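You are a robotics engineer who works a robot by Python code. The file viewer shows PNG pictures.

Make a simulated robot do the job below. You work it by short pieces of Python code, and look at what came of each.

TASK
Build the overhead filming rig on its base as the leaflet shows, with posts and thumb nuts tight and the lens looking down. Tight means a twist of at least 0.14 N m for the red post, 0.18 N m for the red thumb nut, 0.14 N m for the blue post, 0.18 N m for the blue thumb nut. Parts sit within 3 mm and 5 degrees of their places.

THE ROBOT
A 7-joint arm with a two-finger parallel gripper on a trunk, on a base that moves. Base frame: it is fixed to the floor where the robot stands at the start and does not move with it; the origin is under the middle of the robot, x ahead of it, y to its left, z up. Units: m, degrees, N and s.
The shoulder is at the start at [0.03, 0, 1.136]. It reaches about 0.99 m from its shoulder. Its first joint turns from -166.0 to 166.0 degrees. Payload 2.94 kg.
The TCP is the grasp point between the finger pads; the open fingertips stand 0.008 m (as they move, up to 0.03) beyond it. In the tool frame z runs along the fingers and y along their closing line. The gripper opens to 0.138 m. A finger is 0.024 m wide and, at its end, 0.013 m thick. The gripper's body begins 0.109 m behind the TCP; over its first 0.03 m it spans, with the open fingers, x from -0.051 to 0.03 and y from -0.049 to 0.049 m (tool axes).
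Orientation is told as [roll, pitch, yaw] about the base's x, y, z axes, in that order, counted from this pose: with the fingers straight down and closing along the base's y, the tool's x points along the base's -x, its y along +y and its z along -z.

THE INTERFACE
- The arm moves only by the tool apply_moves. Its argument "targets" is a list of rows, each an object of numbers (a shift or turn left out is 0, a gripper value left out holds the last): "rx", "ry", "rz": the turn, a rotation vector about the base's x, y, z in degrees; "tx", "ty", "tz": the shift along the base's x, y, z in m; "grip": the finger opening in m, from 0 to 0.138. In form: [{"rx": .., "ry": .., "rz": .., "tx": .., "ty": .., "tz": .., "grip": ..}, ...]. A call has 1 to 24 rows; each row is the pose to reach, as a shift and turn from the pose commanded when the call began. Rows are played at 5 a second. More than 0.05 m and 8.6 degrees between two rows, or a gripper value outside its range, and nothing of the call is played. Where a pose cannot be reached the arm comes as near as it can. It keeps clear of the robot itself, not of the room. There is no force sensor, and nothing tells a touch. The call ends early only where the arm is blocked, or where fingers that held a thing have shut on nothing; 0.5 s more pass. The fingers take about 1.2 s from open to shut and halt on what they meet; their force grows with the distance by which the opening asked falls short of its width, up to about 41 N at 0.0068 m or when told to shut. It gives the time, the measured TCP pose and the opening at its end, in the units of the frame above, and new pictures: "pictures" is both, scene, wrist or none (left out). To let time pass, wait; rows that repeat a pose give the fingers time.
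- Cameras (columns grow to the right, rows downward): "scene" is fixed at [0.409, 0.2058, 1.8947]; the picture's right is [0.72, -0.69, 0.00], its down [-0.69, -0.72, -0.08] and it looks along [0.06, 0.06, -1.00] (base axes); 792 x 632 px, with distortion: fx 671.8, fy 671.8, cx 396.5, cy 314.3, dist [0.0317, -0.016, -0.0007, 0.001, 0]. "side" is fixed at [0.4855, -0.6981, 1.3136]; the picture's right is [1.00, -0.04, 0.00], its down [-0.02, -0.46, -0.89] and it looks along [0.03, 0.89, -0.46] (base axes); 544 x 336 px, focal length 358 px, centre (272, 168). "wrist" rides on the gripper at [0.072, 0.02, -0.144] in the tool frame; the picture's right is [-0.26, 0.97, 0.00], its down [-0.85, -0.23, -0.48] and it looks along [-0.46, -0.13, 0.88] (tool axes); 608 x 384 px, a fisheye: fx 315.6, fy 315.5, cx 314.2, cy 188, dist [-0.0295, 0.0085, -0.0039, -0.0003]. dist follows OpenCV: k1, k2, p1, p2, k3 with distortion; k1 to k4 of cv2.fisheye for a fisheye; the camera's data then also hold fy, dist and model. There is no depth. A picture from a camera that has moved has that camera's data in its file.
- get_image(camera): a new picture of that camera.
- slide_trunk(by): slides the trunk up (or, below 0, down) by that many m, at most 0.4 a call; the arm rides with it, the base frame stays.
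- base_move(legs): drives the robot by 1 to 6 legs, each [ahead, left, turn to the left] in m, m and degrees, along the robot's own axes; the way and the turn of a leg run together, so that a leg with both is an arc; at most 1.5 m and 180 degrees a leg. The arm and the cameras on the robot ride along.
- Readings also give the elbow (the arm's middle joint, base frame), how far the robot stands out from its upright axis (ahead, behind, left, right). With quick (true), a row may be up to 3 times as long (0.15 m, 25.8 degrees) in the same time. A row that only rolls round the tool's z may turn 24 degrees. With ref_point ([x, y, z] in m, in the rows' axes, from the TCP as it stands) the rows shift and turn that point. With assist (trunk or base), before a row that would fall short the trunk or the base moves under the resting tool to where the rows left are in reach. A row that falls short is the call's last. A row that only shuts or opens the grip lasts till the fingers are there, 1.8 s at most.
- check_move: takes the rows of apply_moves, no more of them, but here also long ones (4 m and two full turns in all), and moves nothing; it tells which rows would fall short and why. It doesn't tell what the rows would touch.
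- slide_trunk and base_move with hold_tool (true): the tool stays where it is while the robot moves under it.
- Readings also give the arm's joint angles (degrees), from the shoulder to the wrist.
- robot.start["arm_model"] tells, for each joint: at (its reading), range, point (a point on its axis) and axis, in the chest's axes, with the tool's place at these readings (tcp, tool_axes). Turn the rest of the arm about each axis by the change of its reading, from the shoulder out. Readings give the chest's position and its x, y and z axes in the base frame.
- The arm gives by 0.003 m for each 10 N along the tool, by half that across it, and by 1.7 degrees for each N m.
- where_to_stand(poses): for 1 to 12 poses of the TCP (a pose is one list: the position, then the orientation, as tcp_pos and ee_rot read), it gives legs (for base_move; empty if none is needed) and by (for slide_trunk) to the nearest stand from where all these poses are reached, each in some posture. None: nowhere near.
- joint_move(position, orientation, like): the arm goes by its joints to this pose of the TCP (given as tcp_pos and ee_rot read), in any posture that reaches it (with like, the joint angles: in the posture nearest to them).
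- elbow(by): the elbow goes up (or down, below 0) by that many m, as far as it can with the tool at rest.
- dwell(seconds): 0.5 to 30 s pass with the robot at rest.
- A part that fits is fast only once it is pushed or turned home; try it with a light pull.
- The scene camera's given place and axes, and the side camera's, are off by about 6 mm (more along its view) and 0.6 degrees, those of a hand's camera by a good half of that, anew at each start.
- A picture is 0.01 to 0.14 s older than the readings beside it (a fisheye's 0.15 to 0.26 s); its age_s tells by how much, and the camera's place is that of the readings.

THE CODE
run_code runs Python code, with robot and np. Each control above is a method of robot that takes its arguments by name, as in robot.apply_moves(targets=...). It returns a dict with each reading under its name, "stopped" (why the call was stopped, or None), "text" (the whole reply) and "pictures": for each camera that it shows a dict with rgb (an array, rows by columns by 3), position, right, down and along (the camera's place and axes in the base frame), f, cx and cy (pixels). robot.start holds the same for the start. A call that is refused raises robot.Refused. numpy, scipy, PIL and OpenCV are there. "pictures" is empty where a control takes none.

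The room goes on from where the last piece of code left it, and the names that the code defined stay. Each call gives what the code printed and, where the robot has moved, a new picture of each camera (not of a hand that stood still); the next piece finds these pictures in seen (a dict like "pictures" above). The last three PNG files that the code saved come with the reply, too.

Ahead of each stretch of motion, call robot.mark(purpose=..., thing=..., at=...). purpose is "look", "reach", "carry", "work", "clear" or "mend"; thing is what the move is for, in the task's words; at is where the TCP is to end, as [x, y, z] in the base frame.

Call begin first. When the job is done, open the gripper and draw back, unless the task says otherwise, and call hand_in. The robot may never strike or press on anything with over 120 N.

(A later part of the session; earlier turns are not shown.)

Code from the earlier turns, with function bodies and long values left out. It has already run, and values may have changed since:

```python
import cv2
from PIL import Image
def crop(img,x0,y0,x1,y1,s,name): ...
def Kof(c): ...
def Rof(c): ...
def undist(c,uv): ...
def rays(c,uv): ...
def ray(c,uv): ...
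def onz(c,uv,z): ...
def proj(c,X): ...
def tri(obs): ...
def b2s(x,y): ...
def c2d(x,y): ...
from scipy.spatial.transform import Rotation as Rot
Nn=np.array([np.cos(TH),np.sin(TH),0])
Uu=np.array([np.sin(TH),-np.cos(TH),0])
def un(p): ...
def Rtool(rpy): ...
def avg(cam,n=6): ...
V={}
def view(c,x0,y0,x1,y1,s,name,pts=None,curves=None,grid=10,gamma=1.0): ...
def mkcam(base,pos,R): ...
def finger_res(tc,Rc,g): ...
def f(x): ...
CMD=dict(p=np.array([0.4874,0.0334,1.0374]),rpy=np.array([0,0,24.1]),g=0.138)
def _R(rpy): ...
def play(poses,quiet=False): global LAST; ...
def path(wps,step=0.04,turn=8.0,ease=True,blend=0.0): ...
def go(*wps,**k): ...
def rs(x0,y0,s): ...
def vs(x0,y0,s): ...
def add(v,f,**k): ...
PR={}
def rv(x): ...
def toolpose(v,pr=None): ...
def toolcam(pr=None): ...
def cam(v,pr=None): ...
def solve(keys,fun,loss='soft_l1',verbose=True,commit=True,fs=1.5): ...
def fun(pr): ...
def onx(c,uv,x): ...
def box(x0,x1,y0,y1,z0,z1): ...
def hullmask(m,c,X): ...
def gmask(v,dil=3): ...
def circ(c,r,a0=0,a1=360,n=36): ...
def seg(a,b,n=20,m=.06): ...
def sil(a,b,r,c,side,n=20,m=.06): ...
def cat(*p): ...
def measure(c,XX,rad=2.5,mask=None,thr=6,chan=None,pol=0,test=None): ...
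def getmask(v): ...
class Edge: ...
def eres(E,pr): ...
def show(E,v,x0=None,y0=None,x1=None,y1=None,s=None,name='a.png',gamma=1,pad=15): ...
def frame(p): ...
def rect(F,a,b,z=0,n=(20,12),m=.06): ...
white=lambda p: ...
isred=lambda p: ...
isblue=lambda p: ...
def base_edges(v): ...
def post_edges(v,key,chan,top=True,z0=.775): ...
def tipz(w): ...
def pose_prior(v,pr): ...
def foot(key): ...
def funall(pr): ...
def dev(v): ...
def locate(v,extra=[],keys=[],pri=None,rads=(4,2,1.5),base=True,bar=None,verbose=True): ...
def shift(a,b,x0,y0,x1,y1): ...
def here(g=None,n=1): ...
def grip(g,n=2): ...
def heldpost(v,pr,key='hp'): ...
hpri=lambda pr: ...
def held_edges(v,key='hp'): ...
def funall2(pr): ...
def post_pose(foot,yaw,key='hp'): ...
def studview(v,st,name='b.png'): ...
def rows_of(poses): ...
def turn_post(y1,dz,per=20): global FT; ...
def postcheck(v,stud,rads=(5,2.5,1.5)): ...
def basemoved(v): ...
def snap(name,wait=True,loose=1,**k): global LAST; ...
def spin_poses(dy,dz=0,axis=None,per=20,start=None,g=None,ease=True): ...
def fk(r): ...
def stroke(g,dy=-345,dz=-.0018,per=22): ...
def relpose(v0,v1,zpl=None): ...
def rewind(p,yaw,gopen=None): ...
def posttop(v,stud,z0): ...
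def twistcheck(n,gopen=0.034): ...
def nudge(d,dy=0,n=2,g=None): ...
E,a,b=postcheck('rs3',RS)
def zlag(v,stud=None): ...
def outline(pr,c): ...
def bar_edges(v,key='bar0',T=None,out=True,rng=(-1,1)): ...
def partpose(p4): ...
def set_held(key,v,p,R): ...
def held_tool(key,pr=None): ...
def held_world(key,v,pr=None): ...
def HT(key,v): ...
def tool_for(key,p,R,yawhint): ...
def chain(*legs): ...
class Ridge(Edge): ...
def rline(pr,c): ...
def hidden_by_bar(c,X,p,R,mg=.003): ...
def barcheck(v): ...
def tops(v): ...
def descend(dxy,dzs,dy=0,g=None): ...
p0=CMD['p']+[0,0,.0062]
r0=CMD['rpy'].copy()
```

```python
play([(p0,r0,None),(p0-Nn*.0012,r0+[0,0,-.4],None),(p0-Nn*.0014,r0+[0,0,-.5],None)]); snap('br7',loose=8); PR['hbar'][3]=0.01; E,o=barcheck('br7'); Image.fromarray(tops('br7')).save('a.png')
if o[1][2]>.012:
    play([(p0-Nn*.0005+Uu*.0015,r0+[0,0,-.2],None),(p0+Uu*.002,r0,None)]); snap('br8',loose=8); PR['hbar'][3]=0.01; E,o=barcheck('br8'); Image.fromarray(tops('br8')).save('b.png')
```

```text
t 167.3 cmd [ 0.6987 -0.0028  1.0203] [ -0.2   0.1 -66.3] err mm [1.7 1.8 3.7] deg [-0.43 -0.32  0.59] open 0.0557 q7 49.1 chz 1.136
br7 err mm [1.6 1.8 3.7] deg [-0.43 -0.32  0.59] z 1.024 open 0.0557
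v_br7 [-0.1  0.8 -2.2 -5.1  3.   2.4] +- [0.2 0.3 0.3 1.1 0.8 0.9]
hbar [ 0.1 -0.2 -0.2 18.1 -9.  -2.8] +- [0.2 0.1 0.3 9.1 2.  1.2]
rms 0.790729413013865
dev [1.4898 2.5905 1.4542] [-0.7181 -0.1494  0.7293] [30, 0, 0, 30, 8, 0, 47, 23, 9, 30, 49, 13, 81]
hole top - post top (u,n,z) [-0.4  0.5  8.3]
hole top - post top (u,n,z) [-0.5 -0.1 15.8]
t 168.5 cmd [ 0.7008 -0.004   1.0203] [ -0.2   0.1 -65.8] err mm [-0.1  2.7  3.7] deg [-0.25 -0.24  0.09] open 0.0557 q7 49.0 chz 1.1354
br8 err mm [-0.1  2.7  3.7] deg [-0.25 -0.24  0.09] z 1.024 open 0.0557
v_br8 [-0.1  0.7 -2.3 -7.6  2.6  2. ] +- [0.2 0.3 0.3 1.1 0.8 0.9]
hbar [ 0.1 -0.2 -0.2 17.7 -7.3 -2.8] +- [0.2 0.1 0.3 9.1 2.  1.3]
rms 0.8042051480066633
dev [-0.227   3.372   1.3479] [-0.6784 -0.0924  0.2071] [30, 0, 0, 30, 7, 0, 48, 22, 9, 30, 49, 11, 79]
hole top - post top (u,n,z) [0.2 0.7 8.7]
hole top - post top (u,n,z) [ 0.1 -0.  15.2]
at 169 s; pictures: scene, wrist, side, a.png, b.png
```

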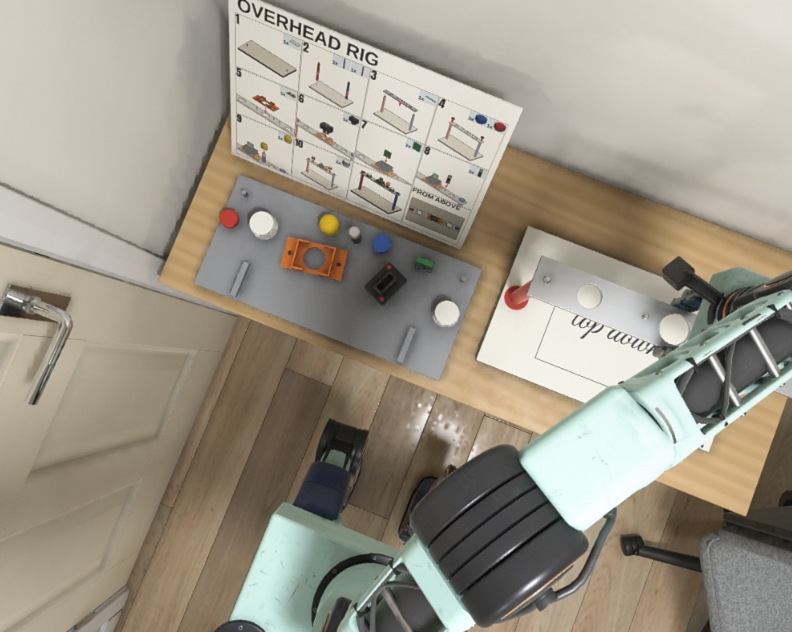

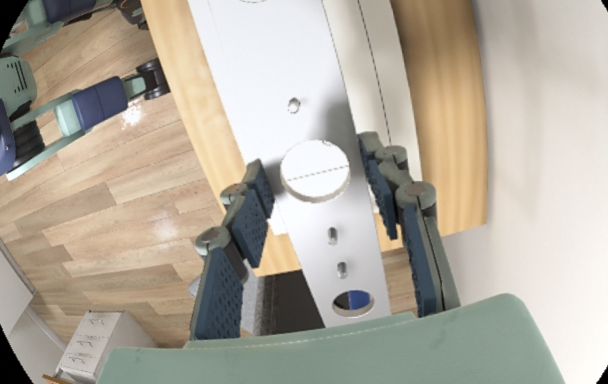

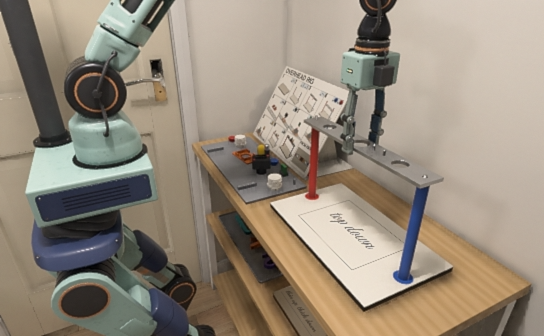

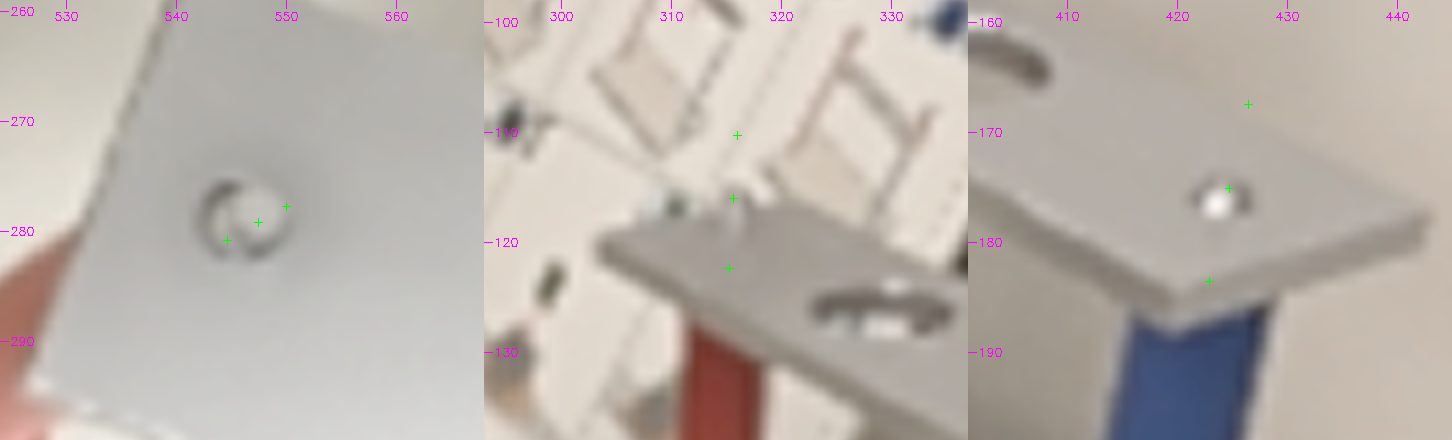

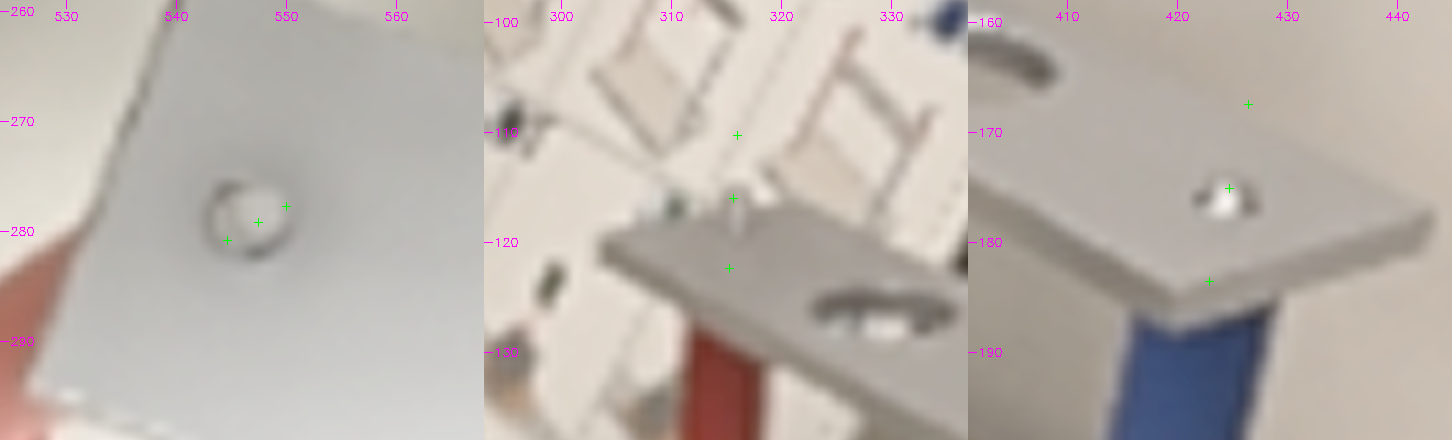

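```python
for k in ['br4','br6','br7','br8']:
    print(k,'red end',shift(V['br5']['D']['rgb'],V[k]['D']['rgb'],320,121,340,134),'blue end',shift(V['br5']['D']['rgb'],V[k]['D']['rgb'],431,170,448,188),'blue lamp',shift(V['br5']['D']['rgb'],V[k]['D']['rgb'],388,155,412,172),'hand',shift(V['br5']['D']['rgb'],V[k]['D']['rgb'],342,50,400,92))
PR['bt']=np.array([.007])
E=[]
for v in ['br2','br5','br8']:
    T=HT('hbar',v); E.append(Edge(v,lambda pr,c,T=T:T(pr,cat(circ([0,0,-pr['bt'][0]],.0195,-50,50,20),circ([.116,0,-pr['bt'][0]],.0161,-40,40,20))),thr=3))
E=E[2:]
for e in E: e.meas(2)
solve(['bt'],lambda pr:eres(E,pr)); print(eres(E,PR).round(1))
show(E,'br8',270,130,390,325,5,name='a.png')
PR['tmp']=np.r_[PR['bpost']]
c=cam('bp0'); P0=PR['bpost'][:3]
a=view(c,305,225,345,265,14,None,gamma=.7,curves=[proj(c,circ(P0+[0,0,z],.004,n=20)[0]) for z in (0,.006,.018)])
c=cam('bp3')
b=view(c,295,183,335,223,14,None,gamma=.7,curves=[proj(c,circ(P0+[0,0,z],.004,n=20)[0]) for z in (0,.006,.018)])
Image.fromarray(np.hstack([a,b])).save('b.png')
```

```text
Traceback (most recent call last):
  File "code65", line 3, in <module>
    print(k,'red end',shift(V['br5']['D']['rgb'],V[k]['D']['rgb'],320,121,340,134),'blue end',shift(V['br5']['D']['rgb'],V[k]['D']['rgb'],431,170,448,188),'blue lamp',shift(V['br5']['D']['rgb'],V[k]['D']['rgb'],388,155,412,172),'hand',shift(V['br5']['D']['rgb'],V[k]['D']['rgb'],342,50,400,92))
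                      ~~~~~^^^^^^^^^^^^^^^^^^^^^^^^^^^^^^^^^^^^^^^^^^^^^^^^^^^^^^^
  File "code15", line 5, in shift
    cc,M=cv2.findTransformECC(A[y0:y1,x0:x1],B,M,cv2.MOTION_TRANSLATION,(3,100,1e-6),None,1)
         ~~~~~~~~~~~~~~~~~~~~^^^^^^^^^^^^^^^^^^^^^^^^^^^^^^^^^^^^^^^^^^^^^^^^^^^^^^^^^^^^^^^
cv2.error: OpenCV(4.12.0) /io/opencv/modules/video/src/ecc.cpp:589: error: (-7:Iterations do not converge) The algorithm stopped before its convergence. The correlation is going to be minimized. Images may be uncorrelated or non-overlapped in function 'findTransformECC'
at 169 s; pictures: none, as the robot has not moved
```

```python
_shift=shift
def shift(*a):
    try: return _shift(*a)
    except cv2.error: return None
for k in ['br6','br7','br8']:
    print(k,'red end',shift(V['br5']['D']['rgb'],V[k]['D']['rgb'],320,121,340,134),'blue end',shift(V['br5']['D']['rgb'],V[k]['D']['rgb'],431,170,448,188),'blue lamp',shift(V['br5']['D']['rgb'],V[k]['D']['rgb'],388,155,412,172),'hand',shift(V['br5']['D']['rgb'],V[k]['D']['rgb'],342,50,400,92))
PR['bt']=np.array([.007])
T=HT('hbar','br8'); E=[Edge('br8',lambda pr,c,T=T:T(pr,cat(circ([0,0,-pr['bt'][0]],.0195,-50,50,20),circ([.116,0,-pr['bt'][0]],.0161,-40,40,20))),thr=3)]
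for e in E: e.meas(2)
solve(['bt'],lambda pr:eres(E,pr)); print(eres(E,PR).round(1))
show(E,'br8',270,130,390,325,5,name='a.png')
c=cam('bp0'); P0=PR['bpost'][:3]
a=view(c,305,225,345,265,14,None,gamma=.7,curves=[proj(c,circ(P0+[0,0,z],.004,n=20)[0]) for z in (0,.006,.018)])
c=cam('bp3')
b=view(c,295,183,335,223,14,None,gamma=.7,curves=[proj(c,circ(P0+[0,0,z],.004,n=20)[0]) for z in (0,.006,.018)])
Image.fromarray(np.hstack([a,b])).save('b.png')
```

```text
br6 red end (array([ 0.05, -0.04]), 0.992) blue end (array([ 0.07, -0.02]), 0.998) blue lamp (array([ 0.19, -0.03]), 0.985) hand (array([ 1.01, -0.21]), 0.988)
br7 red end (array([-0.1,  0.1]), 0.99) blue end (array([-0.16, -0.02]), 0.997) blue lamp (array([-0.1 , -0.04]), 0.993) hand (array([ 0.45, -0.1 ]), 0.991)
br8 red end (array([-0.05,  0.05]), 0.992) blue end (array([0.2 , 0.04]), 0.998) blue lamp (array([0.13, 0.01]), 0.992) hand (array([ 0.81, -0.12]), 0.992)
bt [6.6] +- [0.2]
rms 1.3661249668854254
[ 0.4  0.4 -0.1  0.   0.2  0.4 -1.1 -0.3  0.2 -0.  -0.7 -0.3 -0.7 -1.8 -1.6 -1.1 -2.1 -2.3 -2.  -2.2  1.8  1.4  1.7  2.   2.1  2. ]
at 169 s; pictures: a.png, b.png
```

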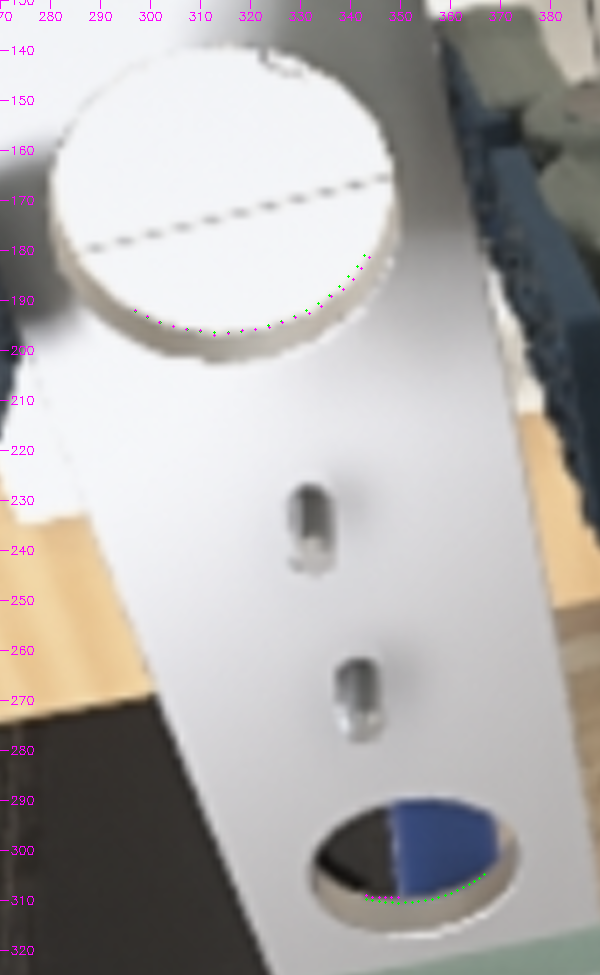

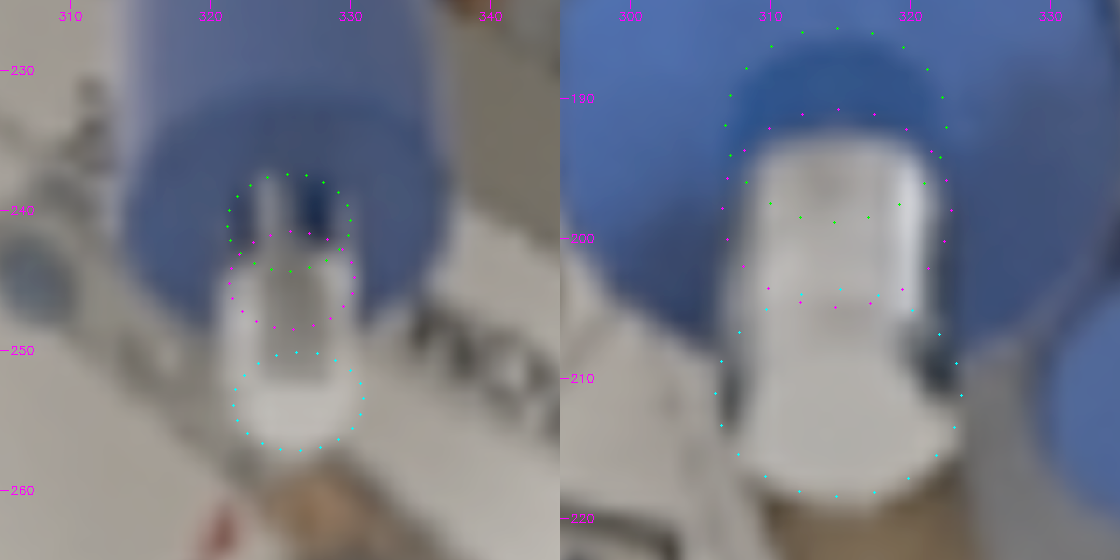

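```python
pc=np.array([0.7000,-0.0021,0]); 
play([(pc+[0,0,z],r0,None) for z in (1.019,1.015,1.012,1.009,1.0075)]); snap('br9',loose=20); PR['hbar'][3]=0.01; E,o=barcheck('br9'); Image.fromarray(tops('br9')).save('a.png')
```

```text
t 170.1 cmd [ 0.7    -0.0021  1.0075] [ -0.2   0.1 -65.8] err mm [ 0.3  0.9 16.4] deg [ 0.   -0.79  0.19] open 0.0557 q7 48.7 chz 1.1357
br9 err mm [ 0.3  0.9 16.4] deg [ 0.   -0.79  0.19] z 1.0239 open 0.0557
v_br9 [-0.1  0.6 -2.4 -6.9  2.2  1.3] +- [0.2 0.2 0.3 1.1 0.8 0.9]
hbar [ 0.1 -0.3 -0.2 21.2 -7.3 -3.3] +- [0.2 0.1 0.3 9.9 2.1 1.2]
rms 0.7541409175220123
dev [ 0.1526  1.4842 13.9849] [-0.3935 -0.6632  0.2697] [32, 0, 0, 30, 7, 0, 48, 22, 8, 30, 49, 8, 80]
hole top - post top (u,n,z) [-0.   0.2  8.6]
hole top - post top (u,n,z) [-0.1  0.  15. ]
at 171 s; pictures: scene, wrist, side, a.png
```

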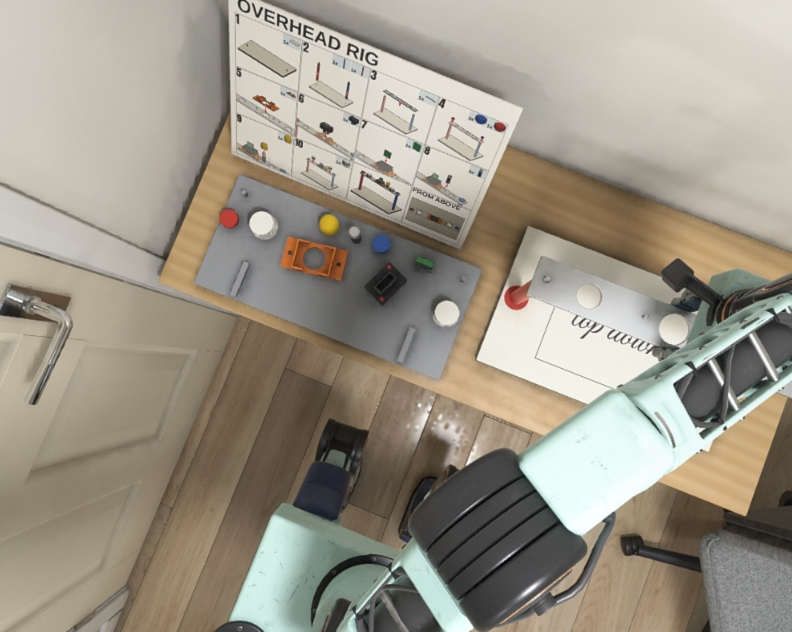

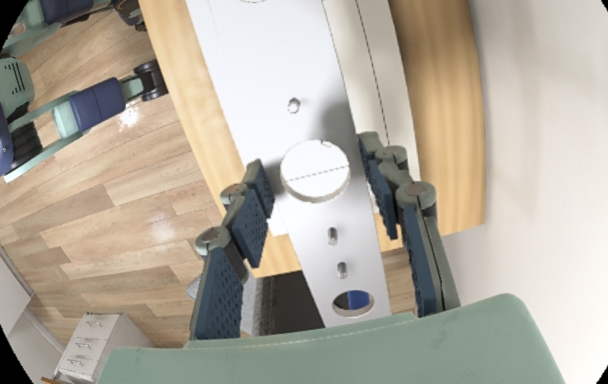

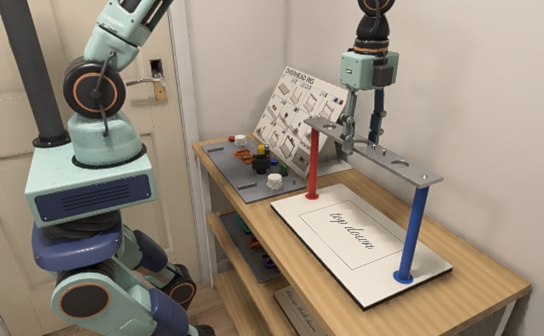

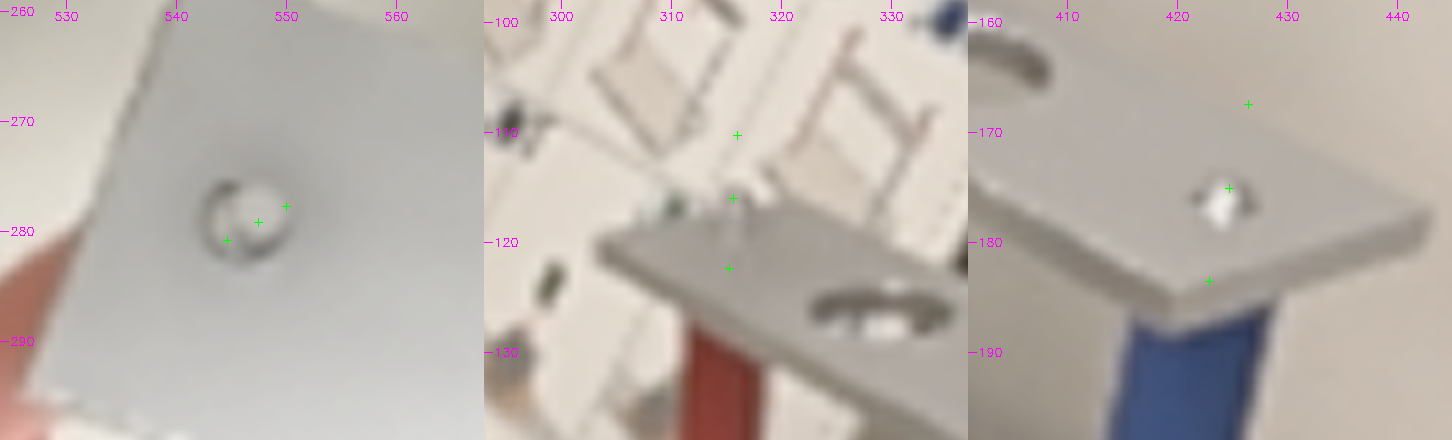

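```python
robot.mark(purpose='mend',thing='crossbar',at=[0.700,-0.002,1.026])
play([(pc+[0,0,z],r0,None) for z in (1.016,1.022,1.0255)]); snap('br10',loose=10); PR['hbar'][3]=0.01; E,o=barcheck('br10'); Image.fromarray(tops('br10')).save('a.png')
```

```text
t 171.5 cmd [ 0.7    -0.0021  1.0255] [ -0.2   0.1 -65.8] err mm [ 0.1  2.3 -2.5] deg [0.04 0.1  0.29] open 0.0557 q7 49.0 chz 1.1359
br10 err mm [ 0.3  2.4 -0.4] deg [0.04 0.1  0.29] z 1.0251 open 0.0557
v_br10 [-0.6  0.4 -1.8 -7.3  2.9  0.7] +- [0.2 0.2 0.3 1.1 0.8 0.9]
hbar [ 0.1 -0.3 -0.4 14.2 -5.4 -2.8] +- [0.2 0.1 0.3 8.5 2.  1.2]
rms 0.7926579389621066
dev [-0.312   2.7665 -2.2151] [-0.3785  0.2714  0.3341] [30, 0, 0, 30, 7, 0, 45, 22, 9, 34, 49, 16, 77]
hole top - post top (u,n,z) [-1.5 -0.  12.1]
hole top - post top (u,n,z) [-1.6  0.  15.4]
at 172 s; pictures: scene, wrist, side, a.png
```

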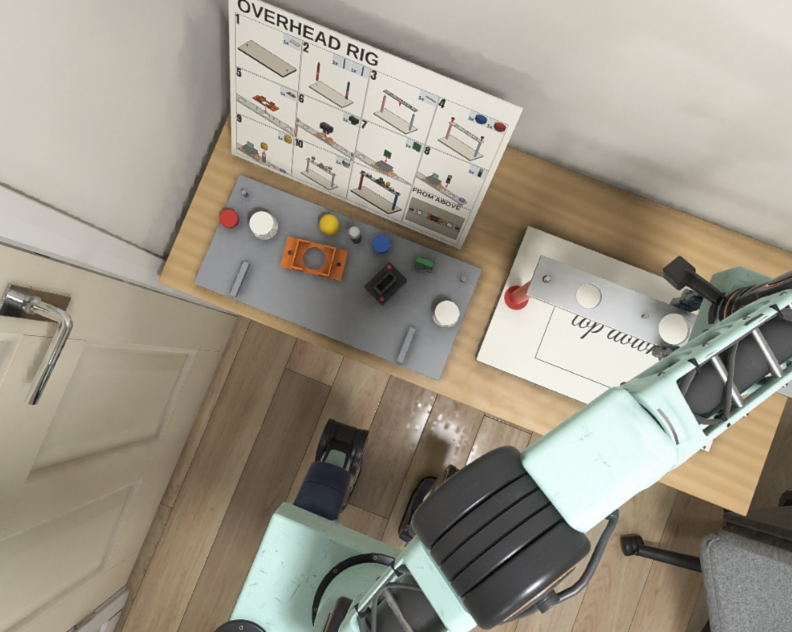

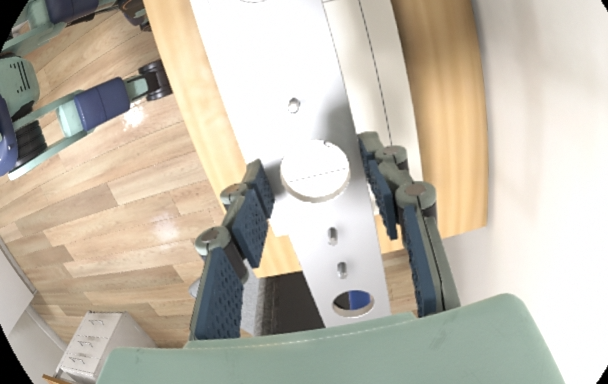

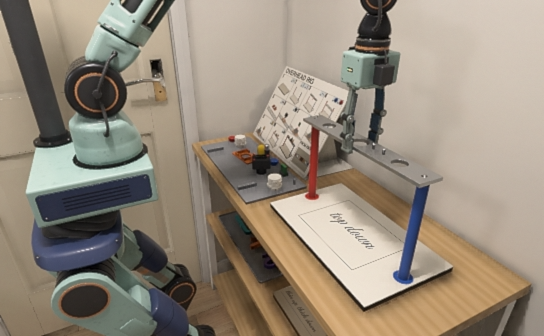

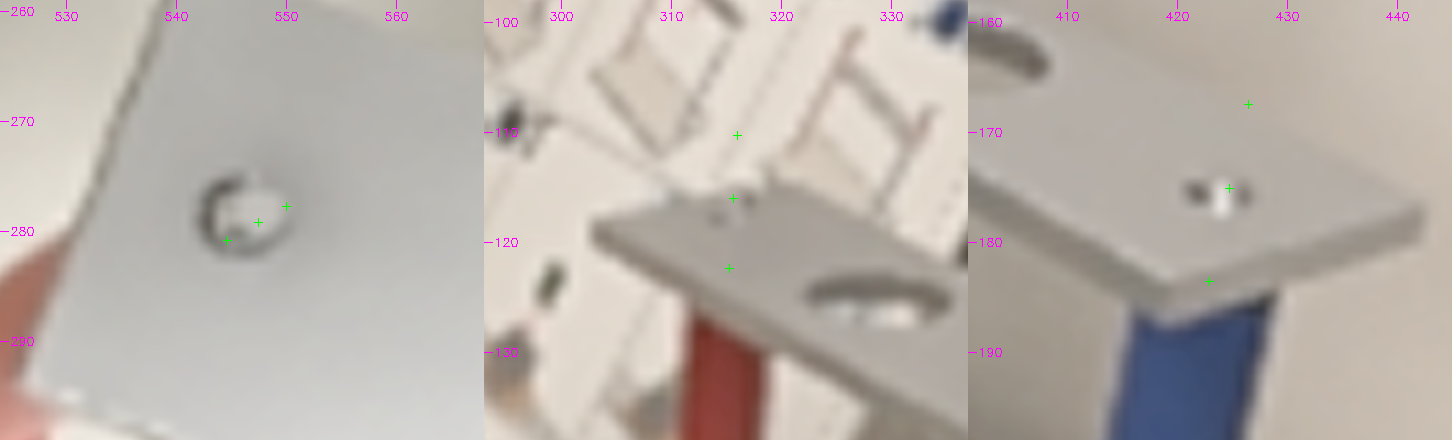

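```python
def tilted(rpy,axis,deg):
    e=(Rot.from_rotvec(np.array(axis)*deg,degrees=True)*_R(rpy)).as_euler('xyz',degrees=True); e[2]+=360*round((rpy[2]-e[2])/360); return e
pc2=CMD['p']+Uu*.0011+Nn*.0006
r1=tilted(r0,Nn,1.1)+[0,0,.1]
play([(pc2+[0,0,.0005],r0+[0,0,.1],None),(pc2+[0,0,.0005],tilted(r0,Nn,.55)+[0,0,.1],None),(pc2,r1,None)]); snap('br11',loose=10); PR['hbar'][3]=0.01; E,o=barcheck('br11'); Image.fromarray(tops('br11')).save('a.png')
```

```text
t 172.9 cmd [ 0.701  -0.0029  1.0255] [ -0.2   1.2 -65.7] err mm [-0.   0.5 -0.6] deg [-0.19 -0.12  0.09] open 0.0557 q7 48.2 chz 1.1362
br11 err mm [-0.   0.5 -0.7] deg [-0.06 -0.17 -0.11] z 1.0248 open 0.0557
v_br11 [ 0.3  1.4 -0.7 -6.2  3.7  4.6] +- [0.2 0.3 0.3 1.1 0.8 0.9]
hbar [ 0.  -0.3 -0.3 18.5 -4.6 -3.1] +- [0.2 0.1 0.3 9.3 2.1 1.3]
rms 0.821057637579986
dev [ 0.25    1.8208 -1.4385] [-0.4142  0.0439  0.1559] [31, 0, 0, 29, 7, 0, 47, 22, 12, 26, 45, 12, 76]
hole top - post top (u,n,z) [ 0.5  0.9 15.9]
hole top - post top (u,n,z) [ 0.5  0.6 13. ]
at 173 s; pictures: scene, wrist, side, a.png
```

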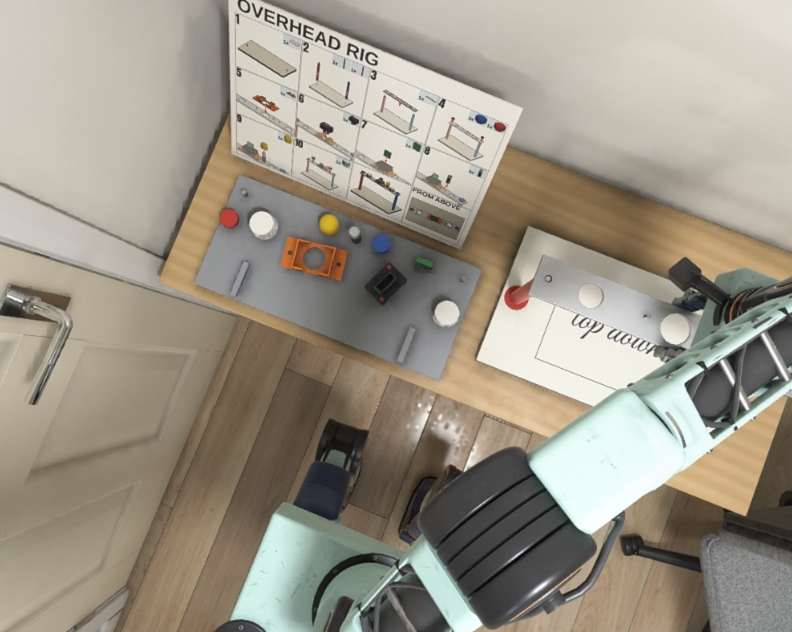

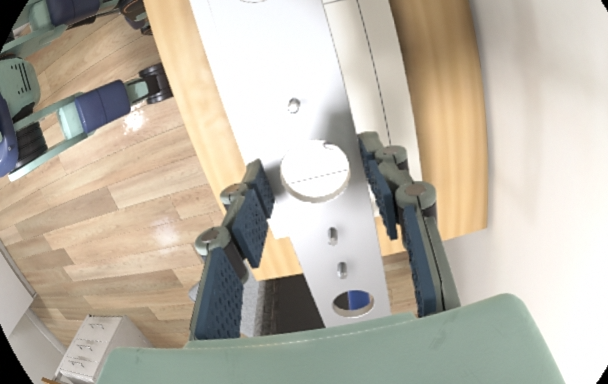

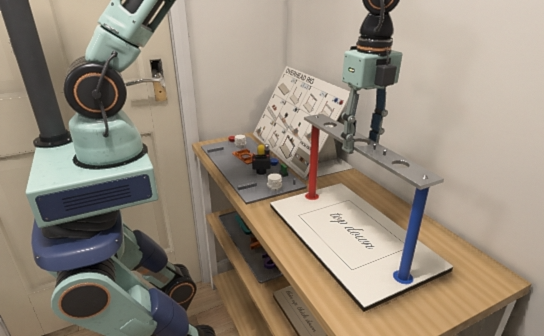

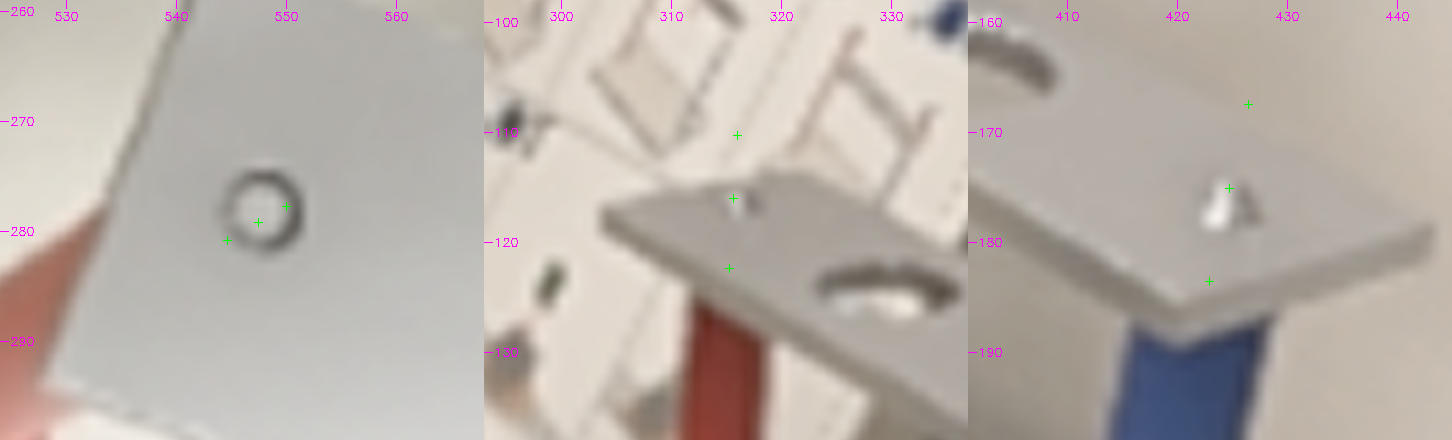

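```python
pc3=pc2-Uu*.0004-Nn*.0002; r2=tilted(r0,Nn,.62)+[0,0,.1]
play([(pc3+[0,0,-.001],tilted(r0,Nn,.85)+[0,0,.1],None),(pc3+[0,0,-.0025],r2,None)]); snap('br12',loose=10); PR['hbar'][3]=0.01; E,o=barcheck('br12'); Image.fromarray(tops('br12')).save('a.png')
if max(o[0][2],o[1][2])<.0138:
    play([(pc3+[0,0,dz],r2,None) for dz in (-.004,-.006,-.008,-.010)]); snap('br13',loose=10); PR['hbar'][3]=0.01; E,o=barcheck('br13'); Image.fromarray(tops('br13')).save('b.png')
```

```text
t 174.1 cmd [ 0.7007 -0.0026  1.023 ] [ -0.2   0.7 -65.7] err mm [-0.5  1.6  0.9] deg [ 0.33  0.13 -0.11] open 0.0557 q7 48.3 chz 1.1362
br12 err mm [-0.6  1.7  0.9] deg [ 0.38  0.03 -0.11] z 1.0239 open 0.0557
v_br12 [ 0.7  0.7 -1.7 -7.1  3.6  4.5] +- [0.2 0.3 0.3 1.1 0.9 0.9]
hbar [-0.  -0.3 -0.3 21.4 -3.5 -3. ] +- [0.2 0.1 0.3 9.8 2.1 1.3]
rms 0.7810347757080895
dev [ 0.1089  2.3442 -0.8369] [-0.0298  0.2397  0.1487] [31, 0, 0, 29, 7, 0, 46, 22, 10, 30, 47, 7, 83]
hole top - post top (u,n,z) [-0.4  0.8 14. ]
hole top - post top (u,n,z) [-0.4  0.4 11. ]
at 175 s; pictures: scene, wrist, side, a.png
```

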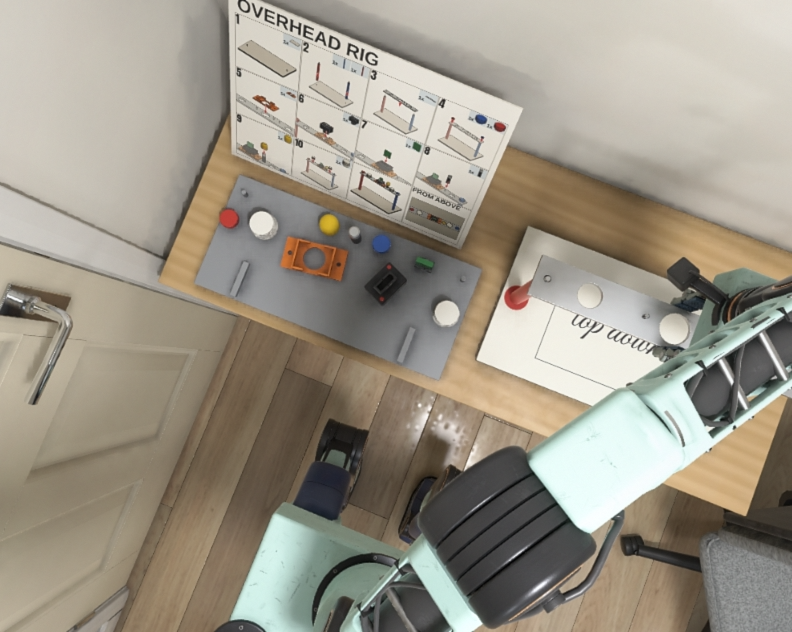

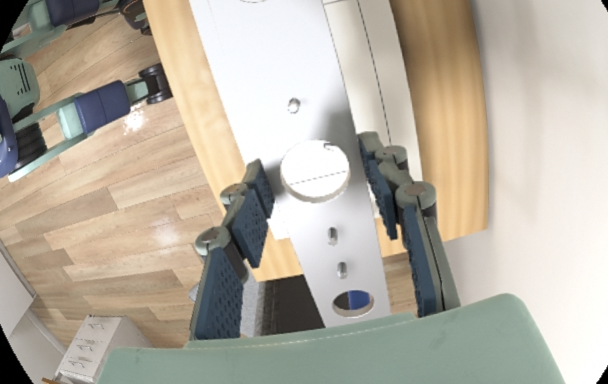

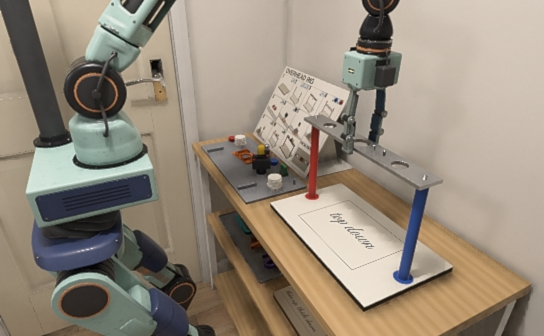

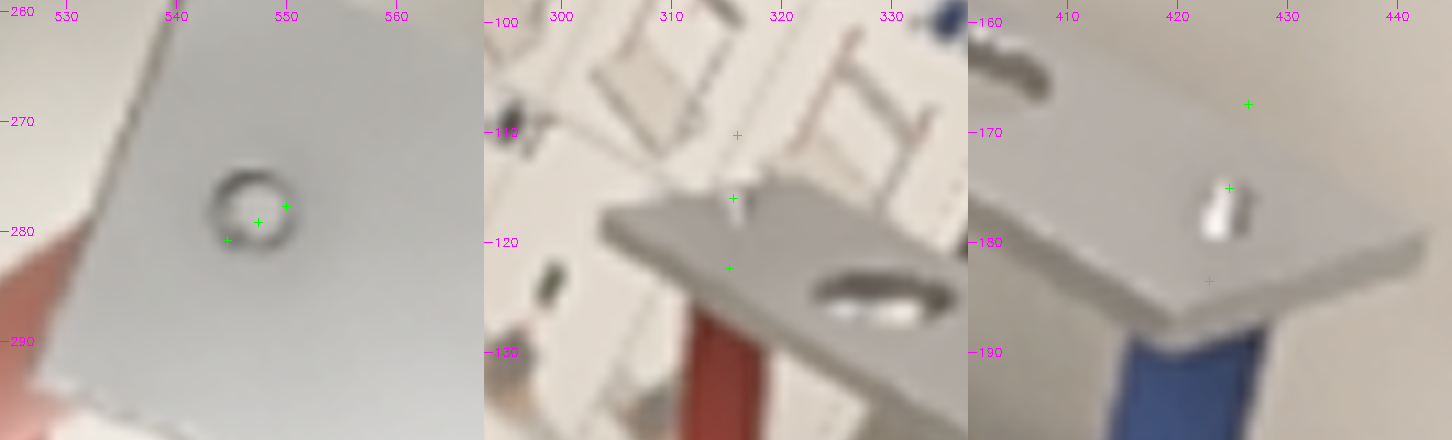

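```python
r3=tilted(r0,Nn,.3)+[0,0,.1]
play([(pc3+[0,0,dz],r3,None) for dz in (-.004,-.006,-.008,-.010)]); snap('br13',loose=10); PR['hbar'][3]=0.01; E,o=barcheck('br13'); Image.fromarray(tops('br13')).save('b.png')
```

```text
t 175.6 cmd [ 0.7007 -0.0026  1.0155] [ -0.2   0.4 -65.7] err mm [0.1 0.2 4.1] deg [0.35 0.14 0.19] open 0.0557 q7 48.3 chz 1.1357
br13 err mm [0.1 0.2 4.1] deg [0.35 0.14 0.19] z 1.0196 open 0.0557
v_br13 [ 0.2  2.3 -1.6 -7.3  2.3  0.2] +- [0.2 0.3 0.3 1.2 0.8 0.9]
hbar [-0.2 -0.4 -0.  12.5 -6.  -3. ] +- [0.2 0.1 0.3 8.3 2.2 1.2]
rms 0.7439663358932019
dev [0.3637 2.4479 2.4559] [-0.0661  0.2676  0.2015] [31, 0, 0, 29, 7, 0, 43, 22, 8, 30, 49, 6, 82]
hole top - post top (u,n,z) [-0.1  0.8  8.1]
hole top - post top (u,n,z) [-0.1  0.8  8. ]
at 176 s; pictures: scene, wrist, side, b.png
```

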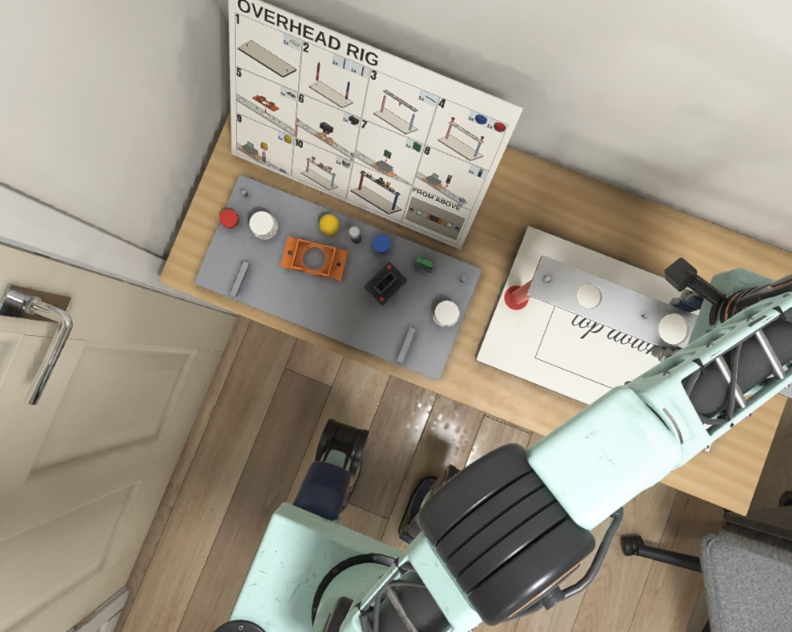

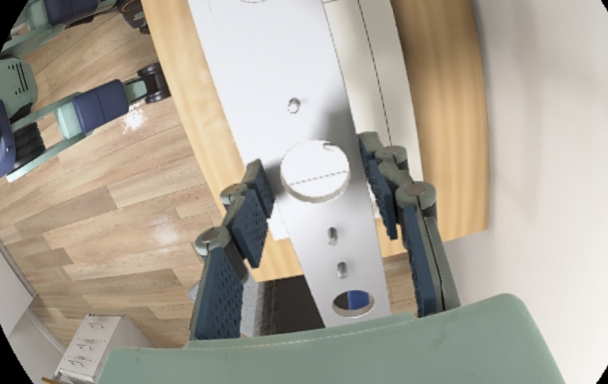

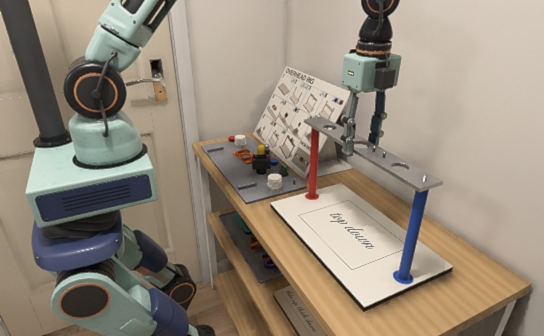

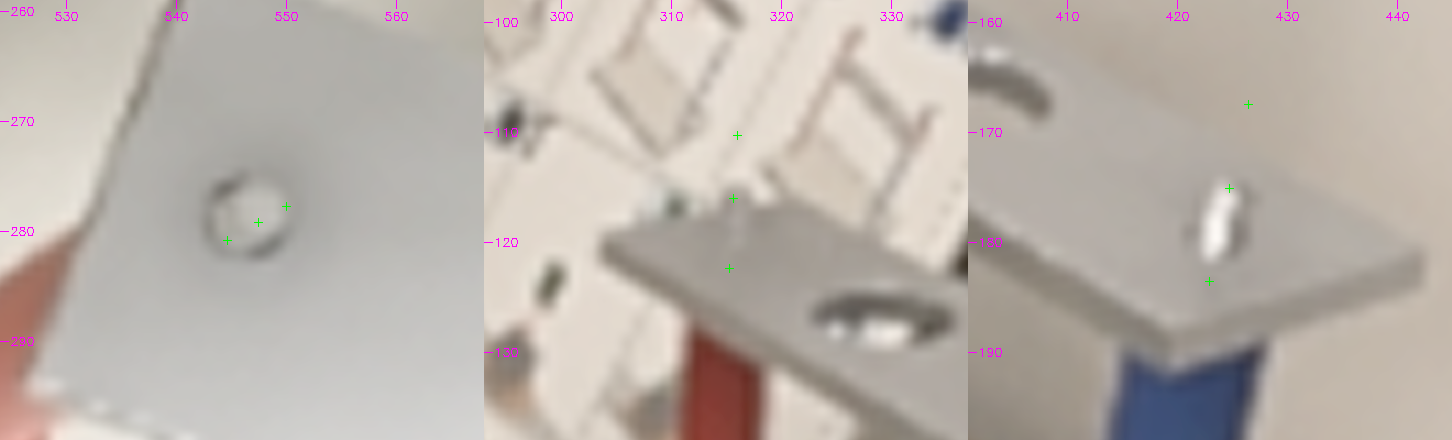

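```python
robot.mark(purpose='work',thing='crossbar',at=[0.700,-0.002,1.018])
play([(pc3+[0,0,dz],r3,None) for dz in (-.013,-.016)]); snap('br14',loose=20); PR['hbar'][3]=0.01; E,o=barcheck('br14')
robot.mark(purpose='clear',thing='crossbar',at=[0.700,-0.002,1.07])
play([(pc3+[0,0,-.007],r3,None),(pc3+[0,0,-.007],r3,0.074)]); snap('br15')
def outline_circ(key,a=0):
    def f(pr,c):
        d=pr[key][:2]-c['position'][:2]; an=np.degrees(np.arctan2(d[1],d[0])); return circ(pr[key][:3],pr[key][3],an-90-a,an+90+a,24)
    return f
def init(key,uv,z,r): PR[key]=np.r_[onz(cam('S'),uv,z),r]
init('bnut',b2s(1006,567),.782,.015);init('rnut',b2s(243,440),.782,.015);init('lampL',b2s(407,463),.806,.020);init('lampR',b2s(1337,912),.806,.020)
tv=['bp0','bp1','bp2','br0','br1','rp0','rp1','rs7','rs8','rs0']
ET=[Edge(v,outline_circ('bnut'),chan=[-1,0,1],pol=-1,test=lambda a,b:isblue(a)&~isblue(b)&(b.mean(1)>70)&(b.mean(1)<175)) for v in ['S','bp0','bp1','bp2','br0','br1','rs7','rs8','rs0','rp0','rp1']]
ET+=[Edge(v,outline_circ('rnut'),chan=[1,-1,0],pol=-1) for v in ['S','rp0','rp1']]
ET+=[Edge(v,outline_circ('lampL',90),chan=[.33]*3,pol=-1) for v in ['S','rp0','rp1','bp1','bp2','rs8']]
ET+=[Edge(v,outline_circ('lampR',90),chan=[.33]*3,pol=-1) for v in ['S','bp0','bp1','bp2','rs7','rp1']]
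EL=sum([base_edges(v) for v in ['rp0','rp1']],[])
for rad in (4,2,1.2):
    for e in ET+EL: e.meas(rad)
    solve(['bnut','rnut','lampL','lampR','v_rp0','v_rp1'],lambda pr:np.r_[eres(ET+EL,pr),pose_prior('rp0',pr),pose_prior('rp1',pr),(pr['bnut'][2:]-pr['rnut'][2:])/.0002,(pr['lampL'][2:]-pr['lampR'][2:])/.0005],verbose=rad<2)
def zoom(v,X,w,s,curves=None,gamma=.8):
    c=cam(v); x,y=proj(c,X)[0].astype(int); return view(c,x-w,y-w,x+w,y+w,s,None,gamma=gamma,curves=[proj(c,k) for k in curves] if curves else None,grid=0)
n=PR['bnut']; cu=[circ(n[:3],n[3])[0],circ(n[:3]-[0,0,.010],n[3])[0]]
Image.fromarray(np.hstack([zoom('br1',n[:3],30,8,cu),zoom('D:br15',n[:3],10,24,cu),zoom('D:br15',PR['rnut'][:3],10,24)])).save('a.png')
```

```text
t 176.7 cmd [ 0.7007 -0.0026  1.0095] [ -0.2   0.4 -65.7] err mm [ 0.   0.1 10.1] deg [0.39 0.04 0.19] open 0.0557 q7 48.2 chz 1.1363
br14 err mm [ 0.1  0.1 10.1] deg [0.39 0.04 0.19] z 1.0196 open 0.0557
v_br14 [ 0.2  2.4 -1.6 -7.8  3.1  0.2] +- [0.2 0.3 0.3 1.2 0.8 0.9]
hbar [-0.3 -0.4  0.1 11.4 -6.5 -2.8] +- [0.2 0.1 0.3 8.2 2.1 1.2]
rms 0.735950047356856
dev [0.3606 2.4492 8.5084] [-0.0543  0.2243  0.2044] [31, 0, 0, 29, 7, 0, 44, 22, 8, 30, 48, 6, 80]
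hole top - post top (u,n,z) [-0.   0.9  7.9]
hole top - post top (u,n,z) [-0.   0.8  8.1]
t 178.0 cmd [ 0.7007 -0.0026  1.0185] [ -0.2   0.4 -65.7] err mm [-0.1  0.9 -0.3] deg [-0.19  0.11  0.09] open 0.0735 q7 48.6 chz 1.1359
br15 err mm [-0.2  1.  -0.1] deg [-0.28  0.07  0.09] z 1.0184 open 0.0735
bnut [528.  376.3 784.6  14.7] +- [0.1 0.1 0.2 0.1]
rnut [375.2 581.5 784.7  14.9] +- [0.2 0.2 0.3 0.1]
lampL [408.9 531.4 807.9  19.2] +- [0.1 0.2 0.3 0.1]
lampR [524.2 219.5 807.6  19.4] +- [0.1 0.1 0.3 0.1]
v_rp0 [-0.5 -0.2 -0.   0.5  0.   0.6] +- [0.3 0.3 0.4 0.9 1.2 0.6]
v_rp1 [ 0.8 -1.2  0.1  1.8  0.5  0.6] +- [0.3 0.2 0.3 0.9 1.4 0.6]
rms 0.5626581792891241
at 178 s; pictures: scene, wrist, side, a.png
```

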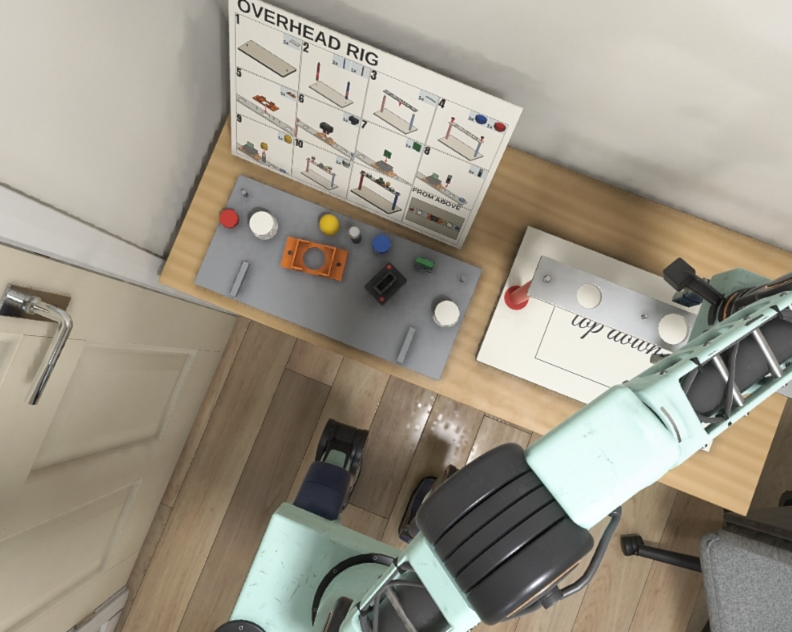

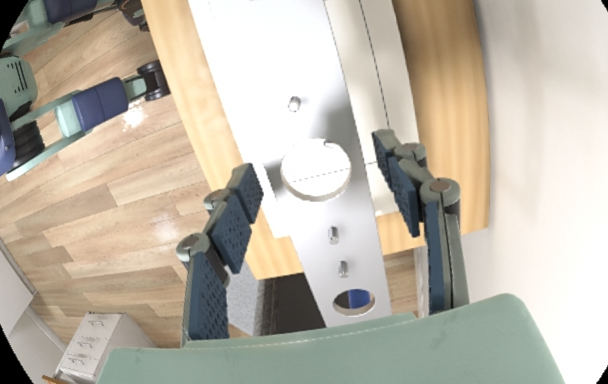

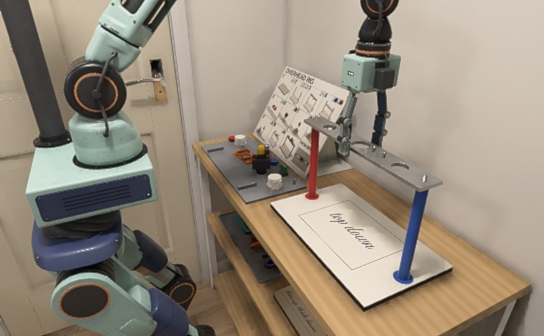

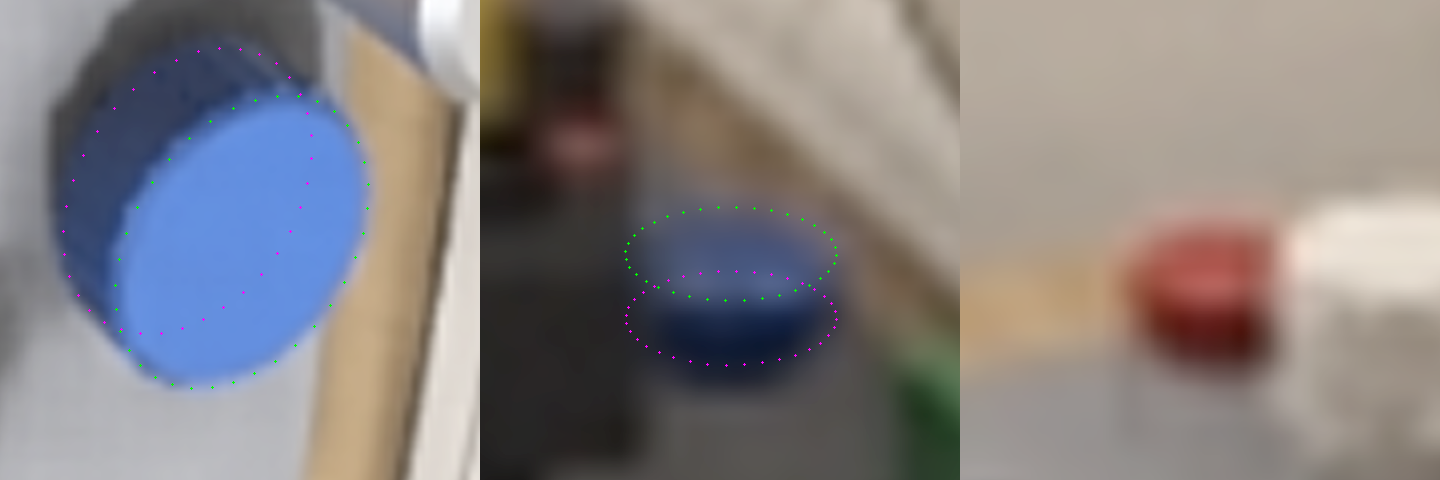

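```python
N0=PR['bnut'][:3].copy()
robot.mark(purpose='reach',thing='blue thumb nut',at=[float(N0[0]),float(N0[1]),0.8015])
OFF=np.array([.0000,.0010,.0003])
p0=CMD['p'].copy(); h=N0-OFF; h[2]=0.842
ps=path([([p0[0],p0[1],1.075],-58,None),(np.r_[(N0+Uu*.10-Nn*.01)[:2],1.06],45,0.044),(np.r_[h[:2],0.92],95,None),(h,95,None)],blend=.03,step=.04,turn=8.4)
print(len(ps),robot.check_move(targets=rows_of(ps[-24:]))['text'])
play(ps); snap('bn0')
def nut_edges(v,key,blue):
    ch=[-1,0,1] if blue else [1,-1,0]
    def near(pr,c):
        d=pr[key][:2]-c['position'][:2]; an=np.degrees(np.arctan2(d[1],d[0])); return circ(pr[key][:3],pr[key][3],an+120,an+240,16)
    return [Edge(v,outline_circ(key),chan=ch,pol=-1,nomask=True),Edge(v,near,chan=[.33]*3,pol=-1,nomask=True,thr=3)]
def find(v,key,Ef,sig=(.003,.003,.0003,.0002),rads=(6,3,1.5),extra=[]):
    PR['tmp']=PR[key].copy(); t0=PR[key].copy()
    E=locate(v,Ef(v,'tmp')+extra,['tmp'],lambda pr:(pr['tmp']-t0)/np.array(sig),base=False,rads=rads)
    d=PR['tmp'][:3]-toolpose(v)[0]; print('rel tool',(d*1000).round(1)); return E,d
E,d=find('bn0','bnut',lambda v,k:nut_edges(v,k,True)); show(E,'bn0',220,70,420,230);
```

```text
23 every row is in reach
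t 183.4 cmd [0.528  0.3753 0.842 ] [ 0.  0. 95.] err mm [0.3 1.1 0.5] deg [-0.3  -0.03 -0.2 ] open 0.0434 q7 -47.2 chz 1.1363
bn0 err mm [0.3 1.  0.8] deg [-0.3  -0.03 -0.3 ] z 0.8428 open 0.0434
v_bn0 [ 0.1 -0.5 -0.7  3.4 -0.   4.4] +- [0.4 0.4 0.5 1.9 1.7 2.5]
tmp [528.5 377.5 784.7  14.8] +- [0.5 0.5 0.3 0.1]
rms 1.0660043505444188
dev [0.4  0.53 0.1 ] [-0.1  -0.03 -0.05] n [24, 16]
rel tool [  0.1   1.7 -57.4]
at 184 s; pictures: scene, wrist, side, a.png
```

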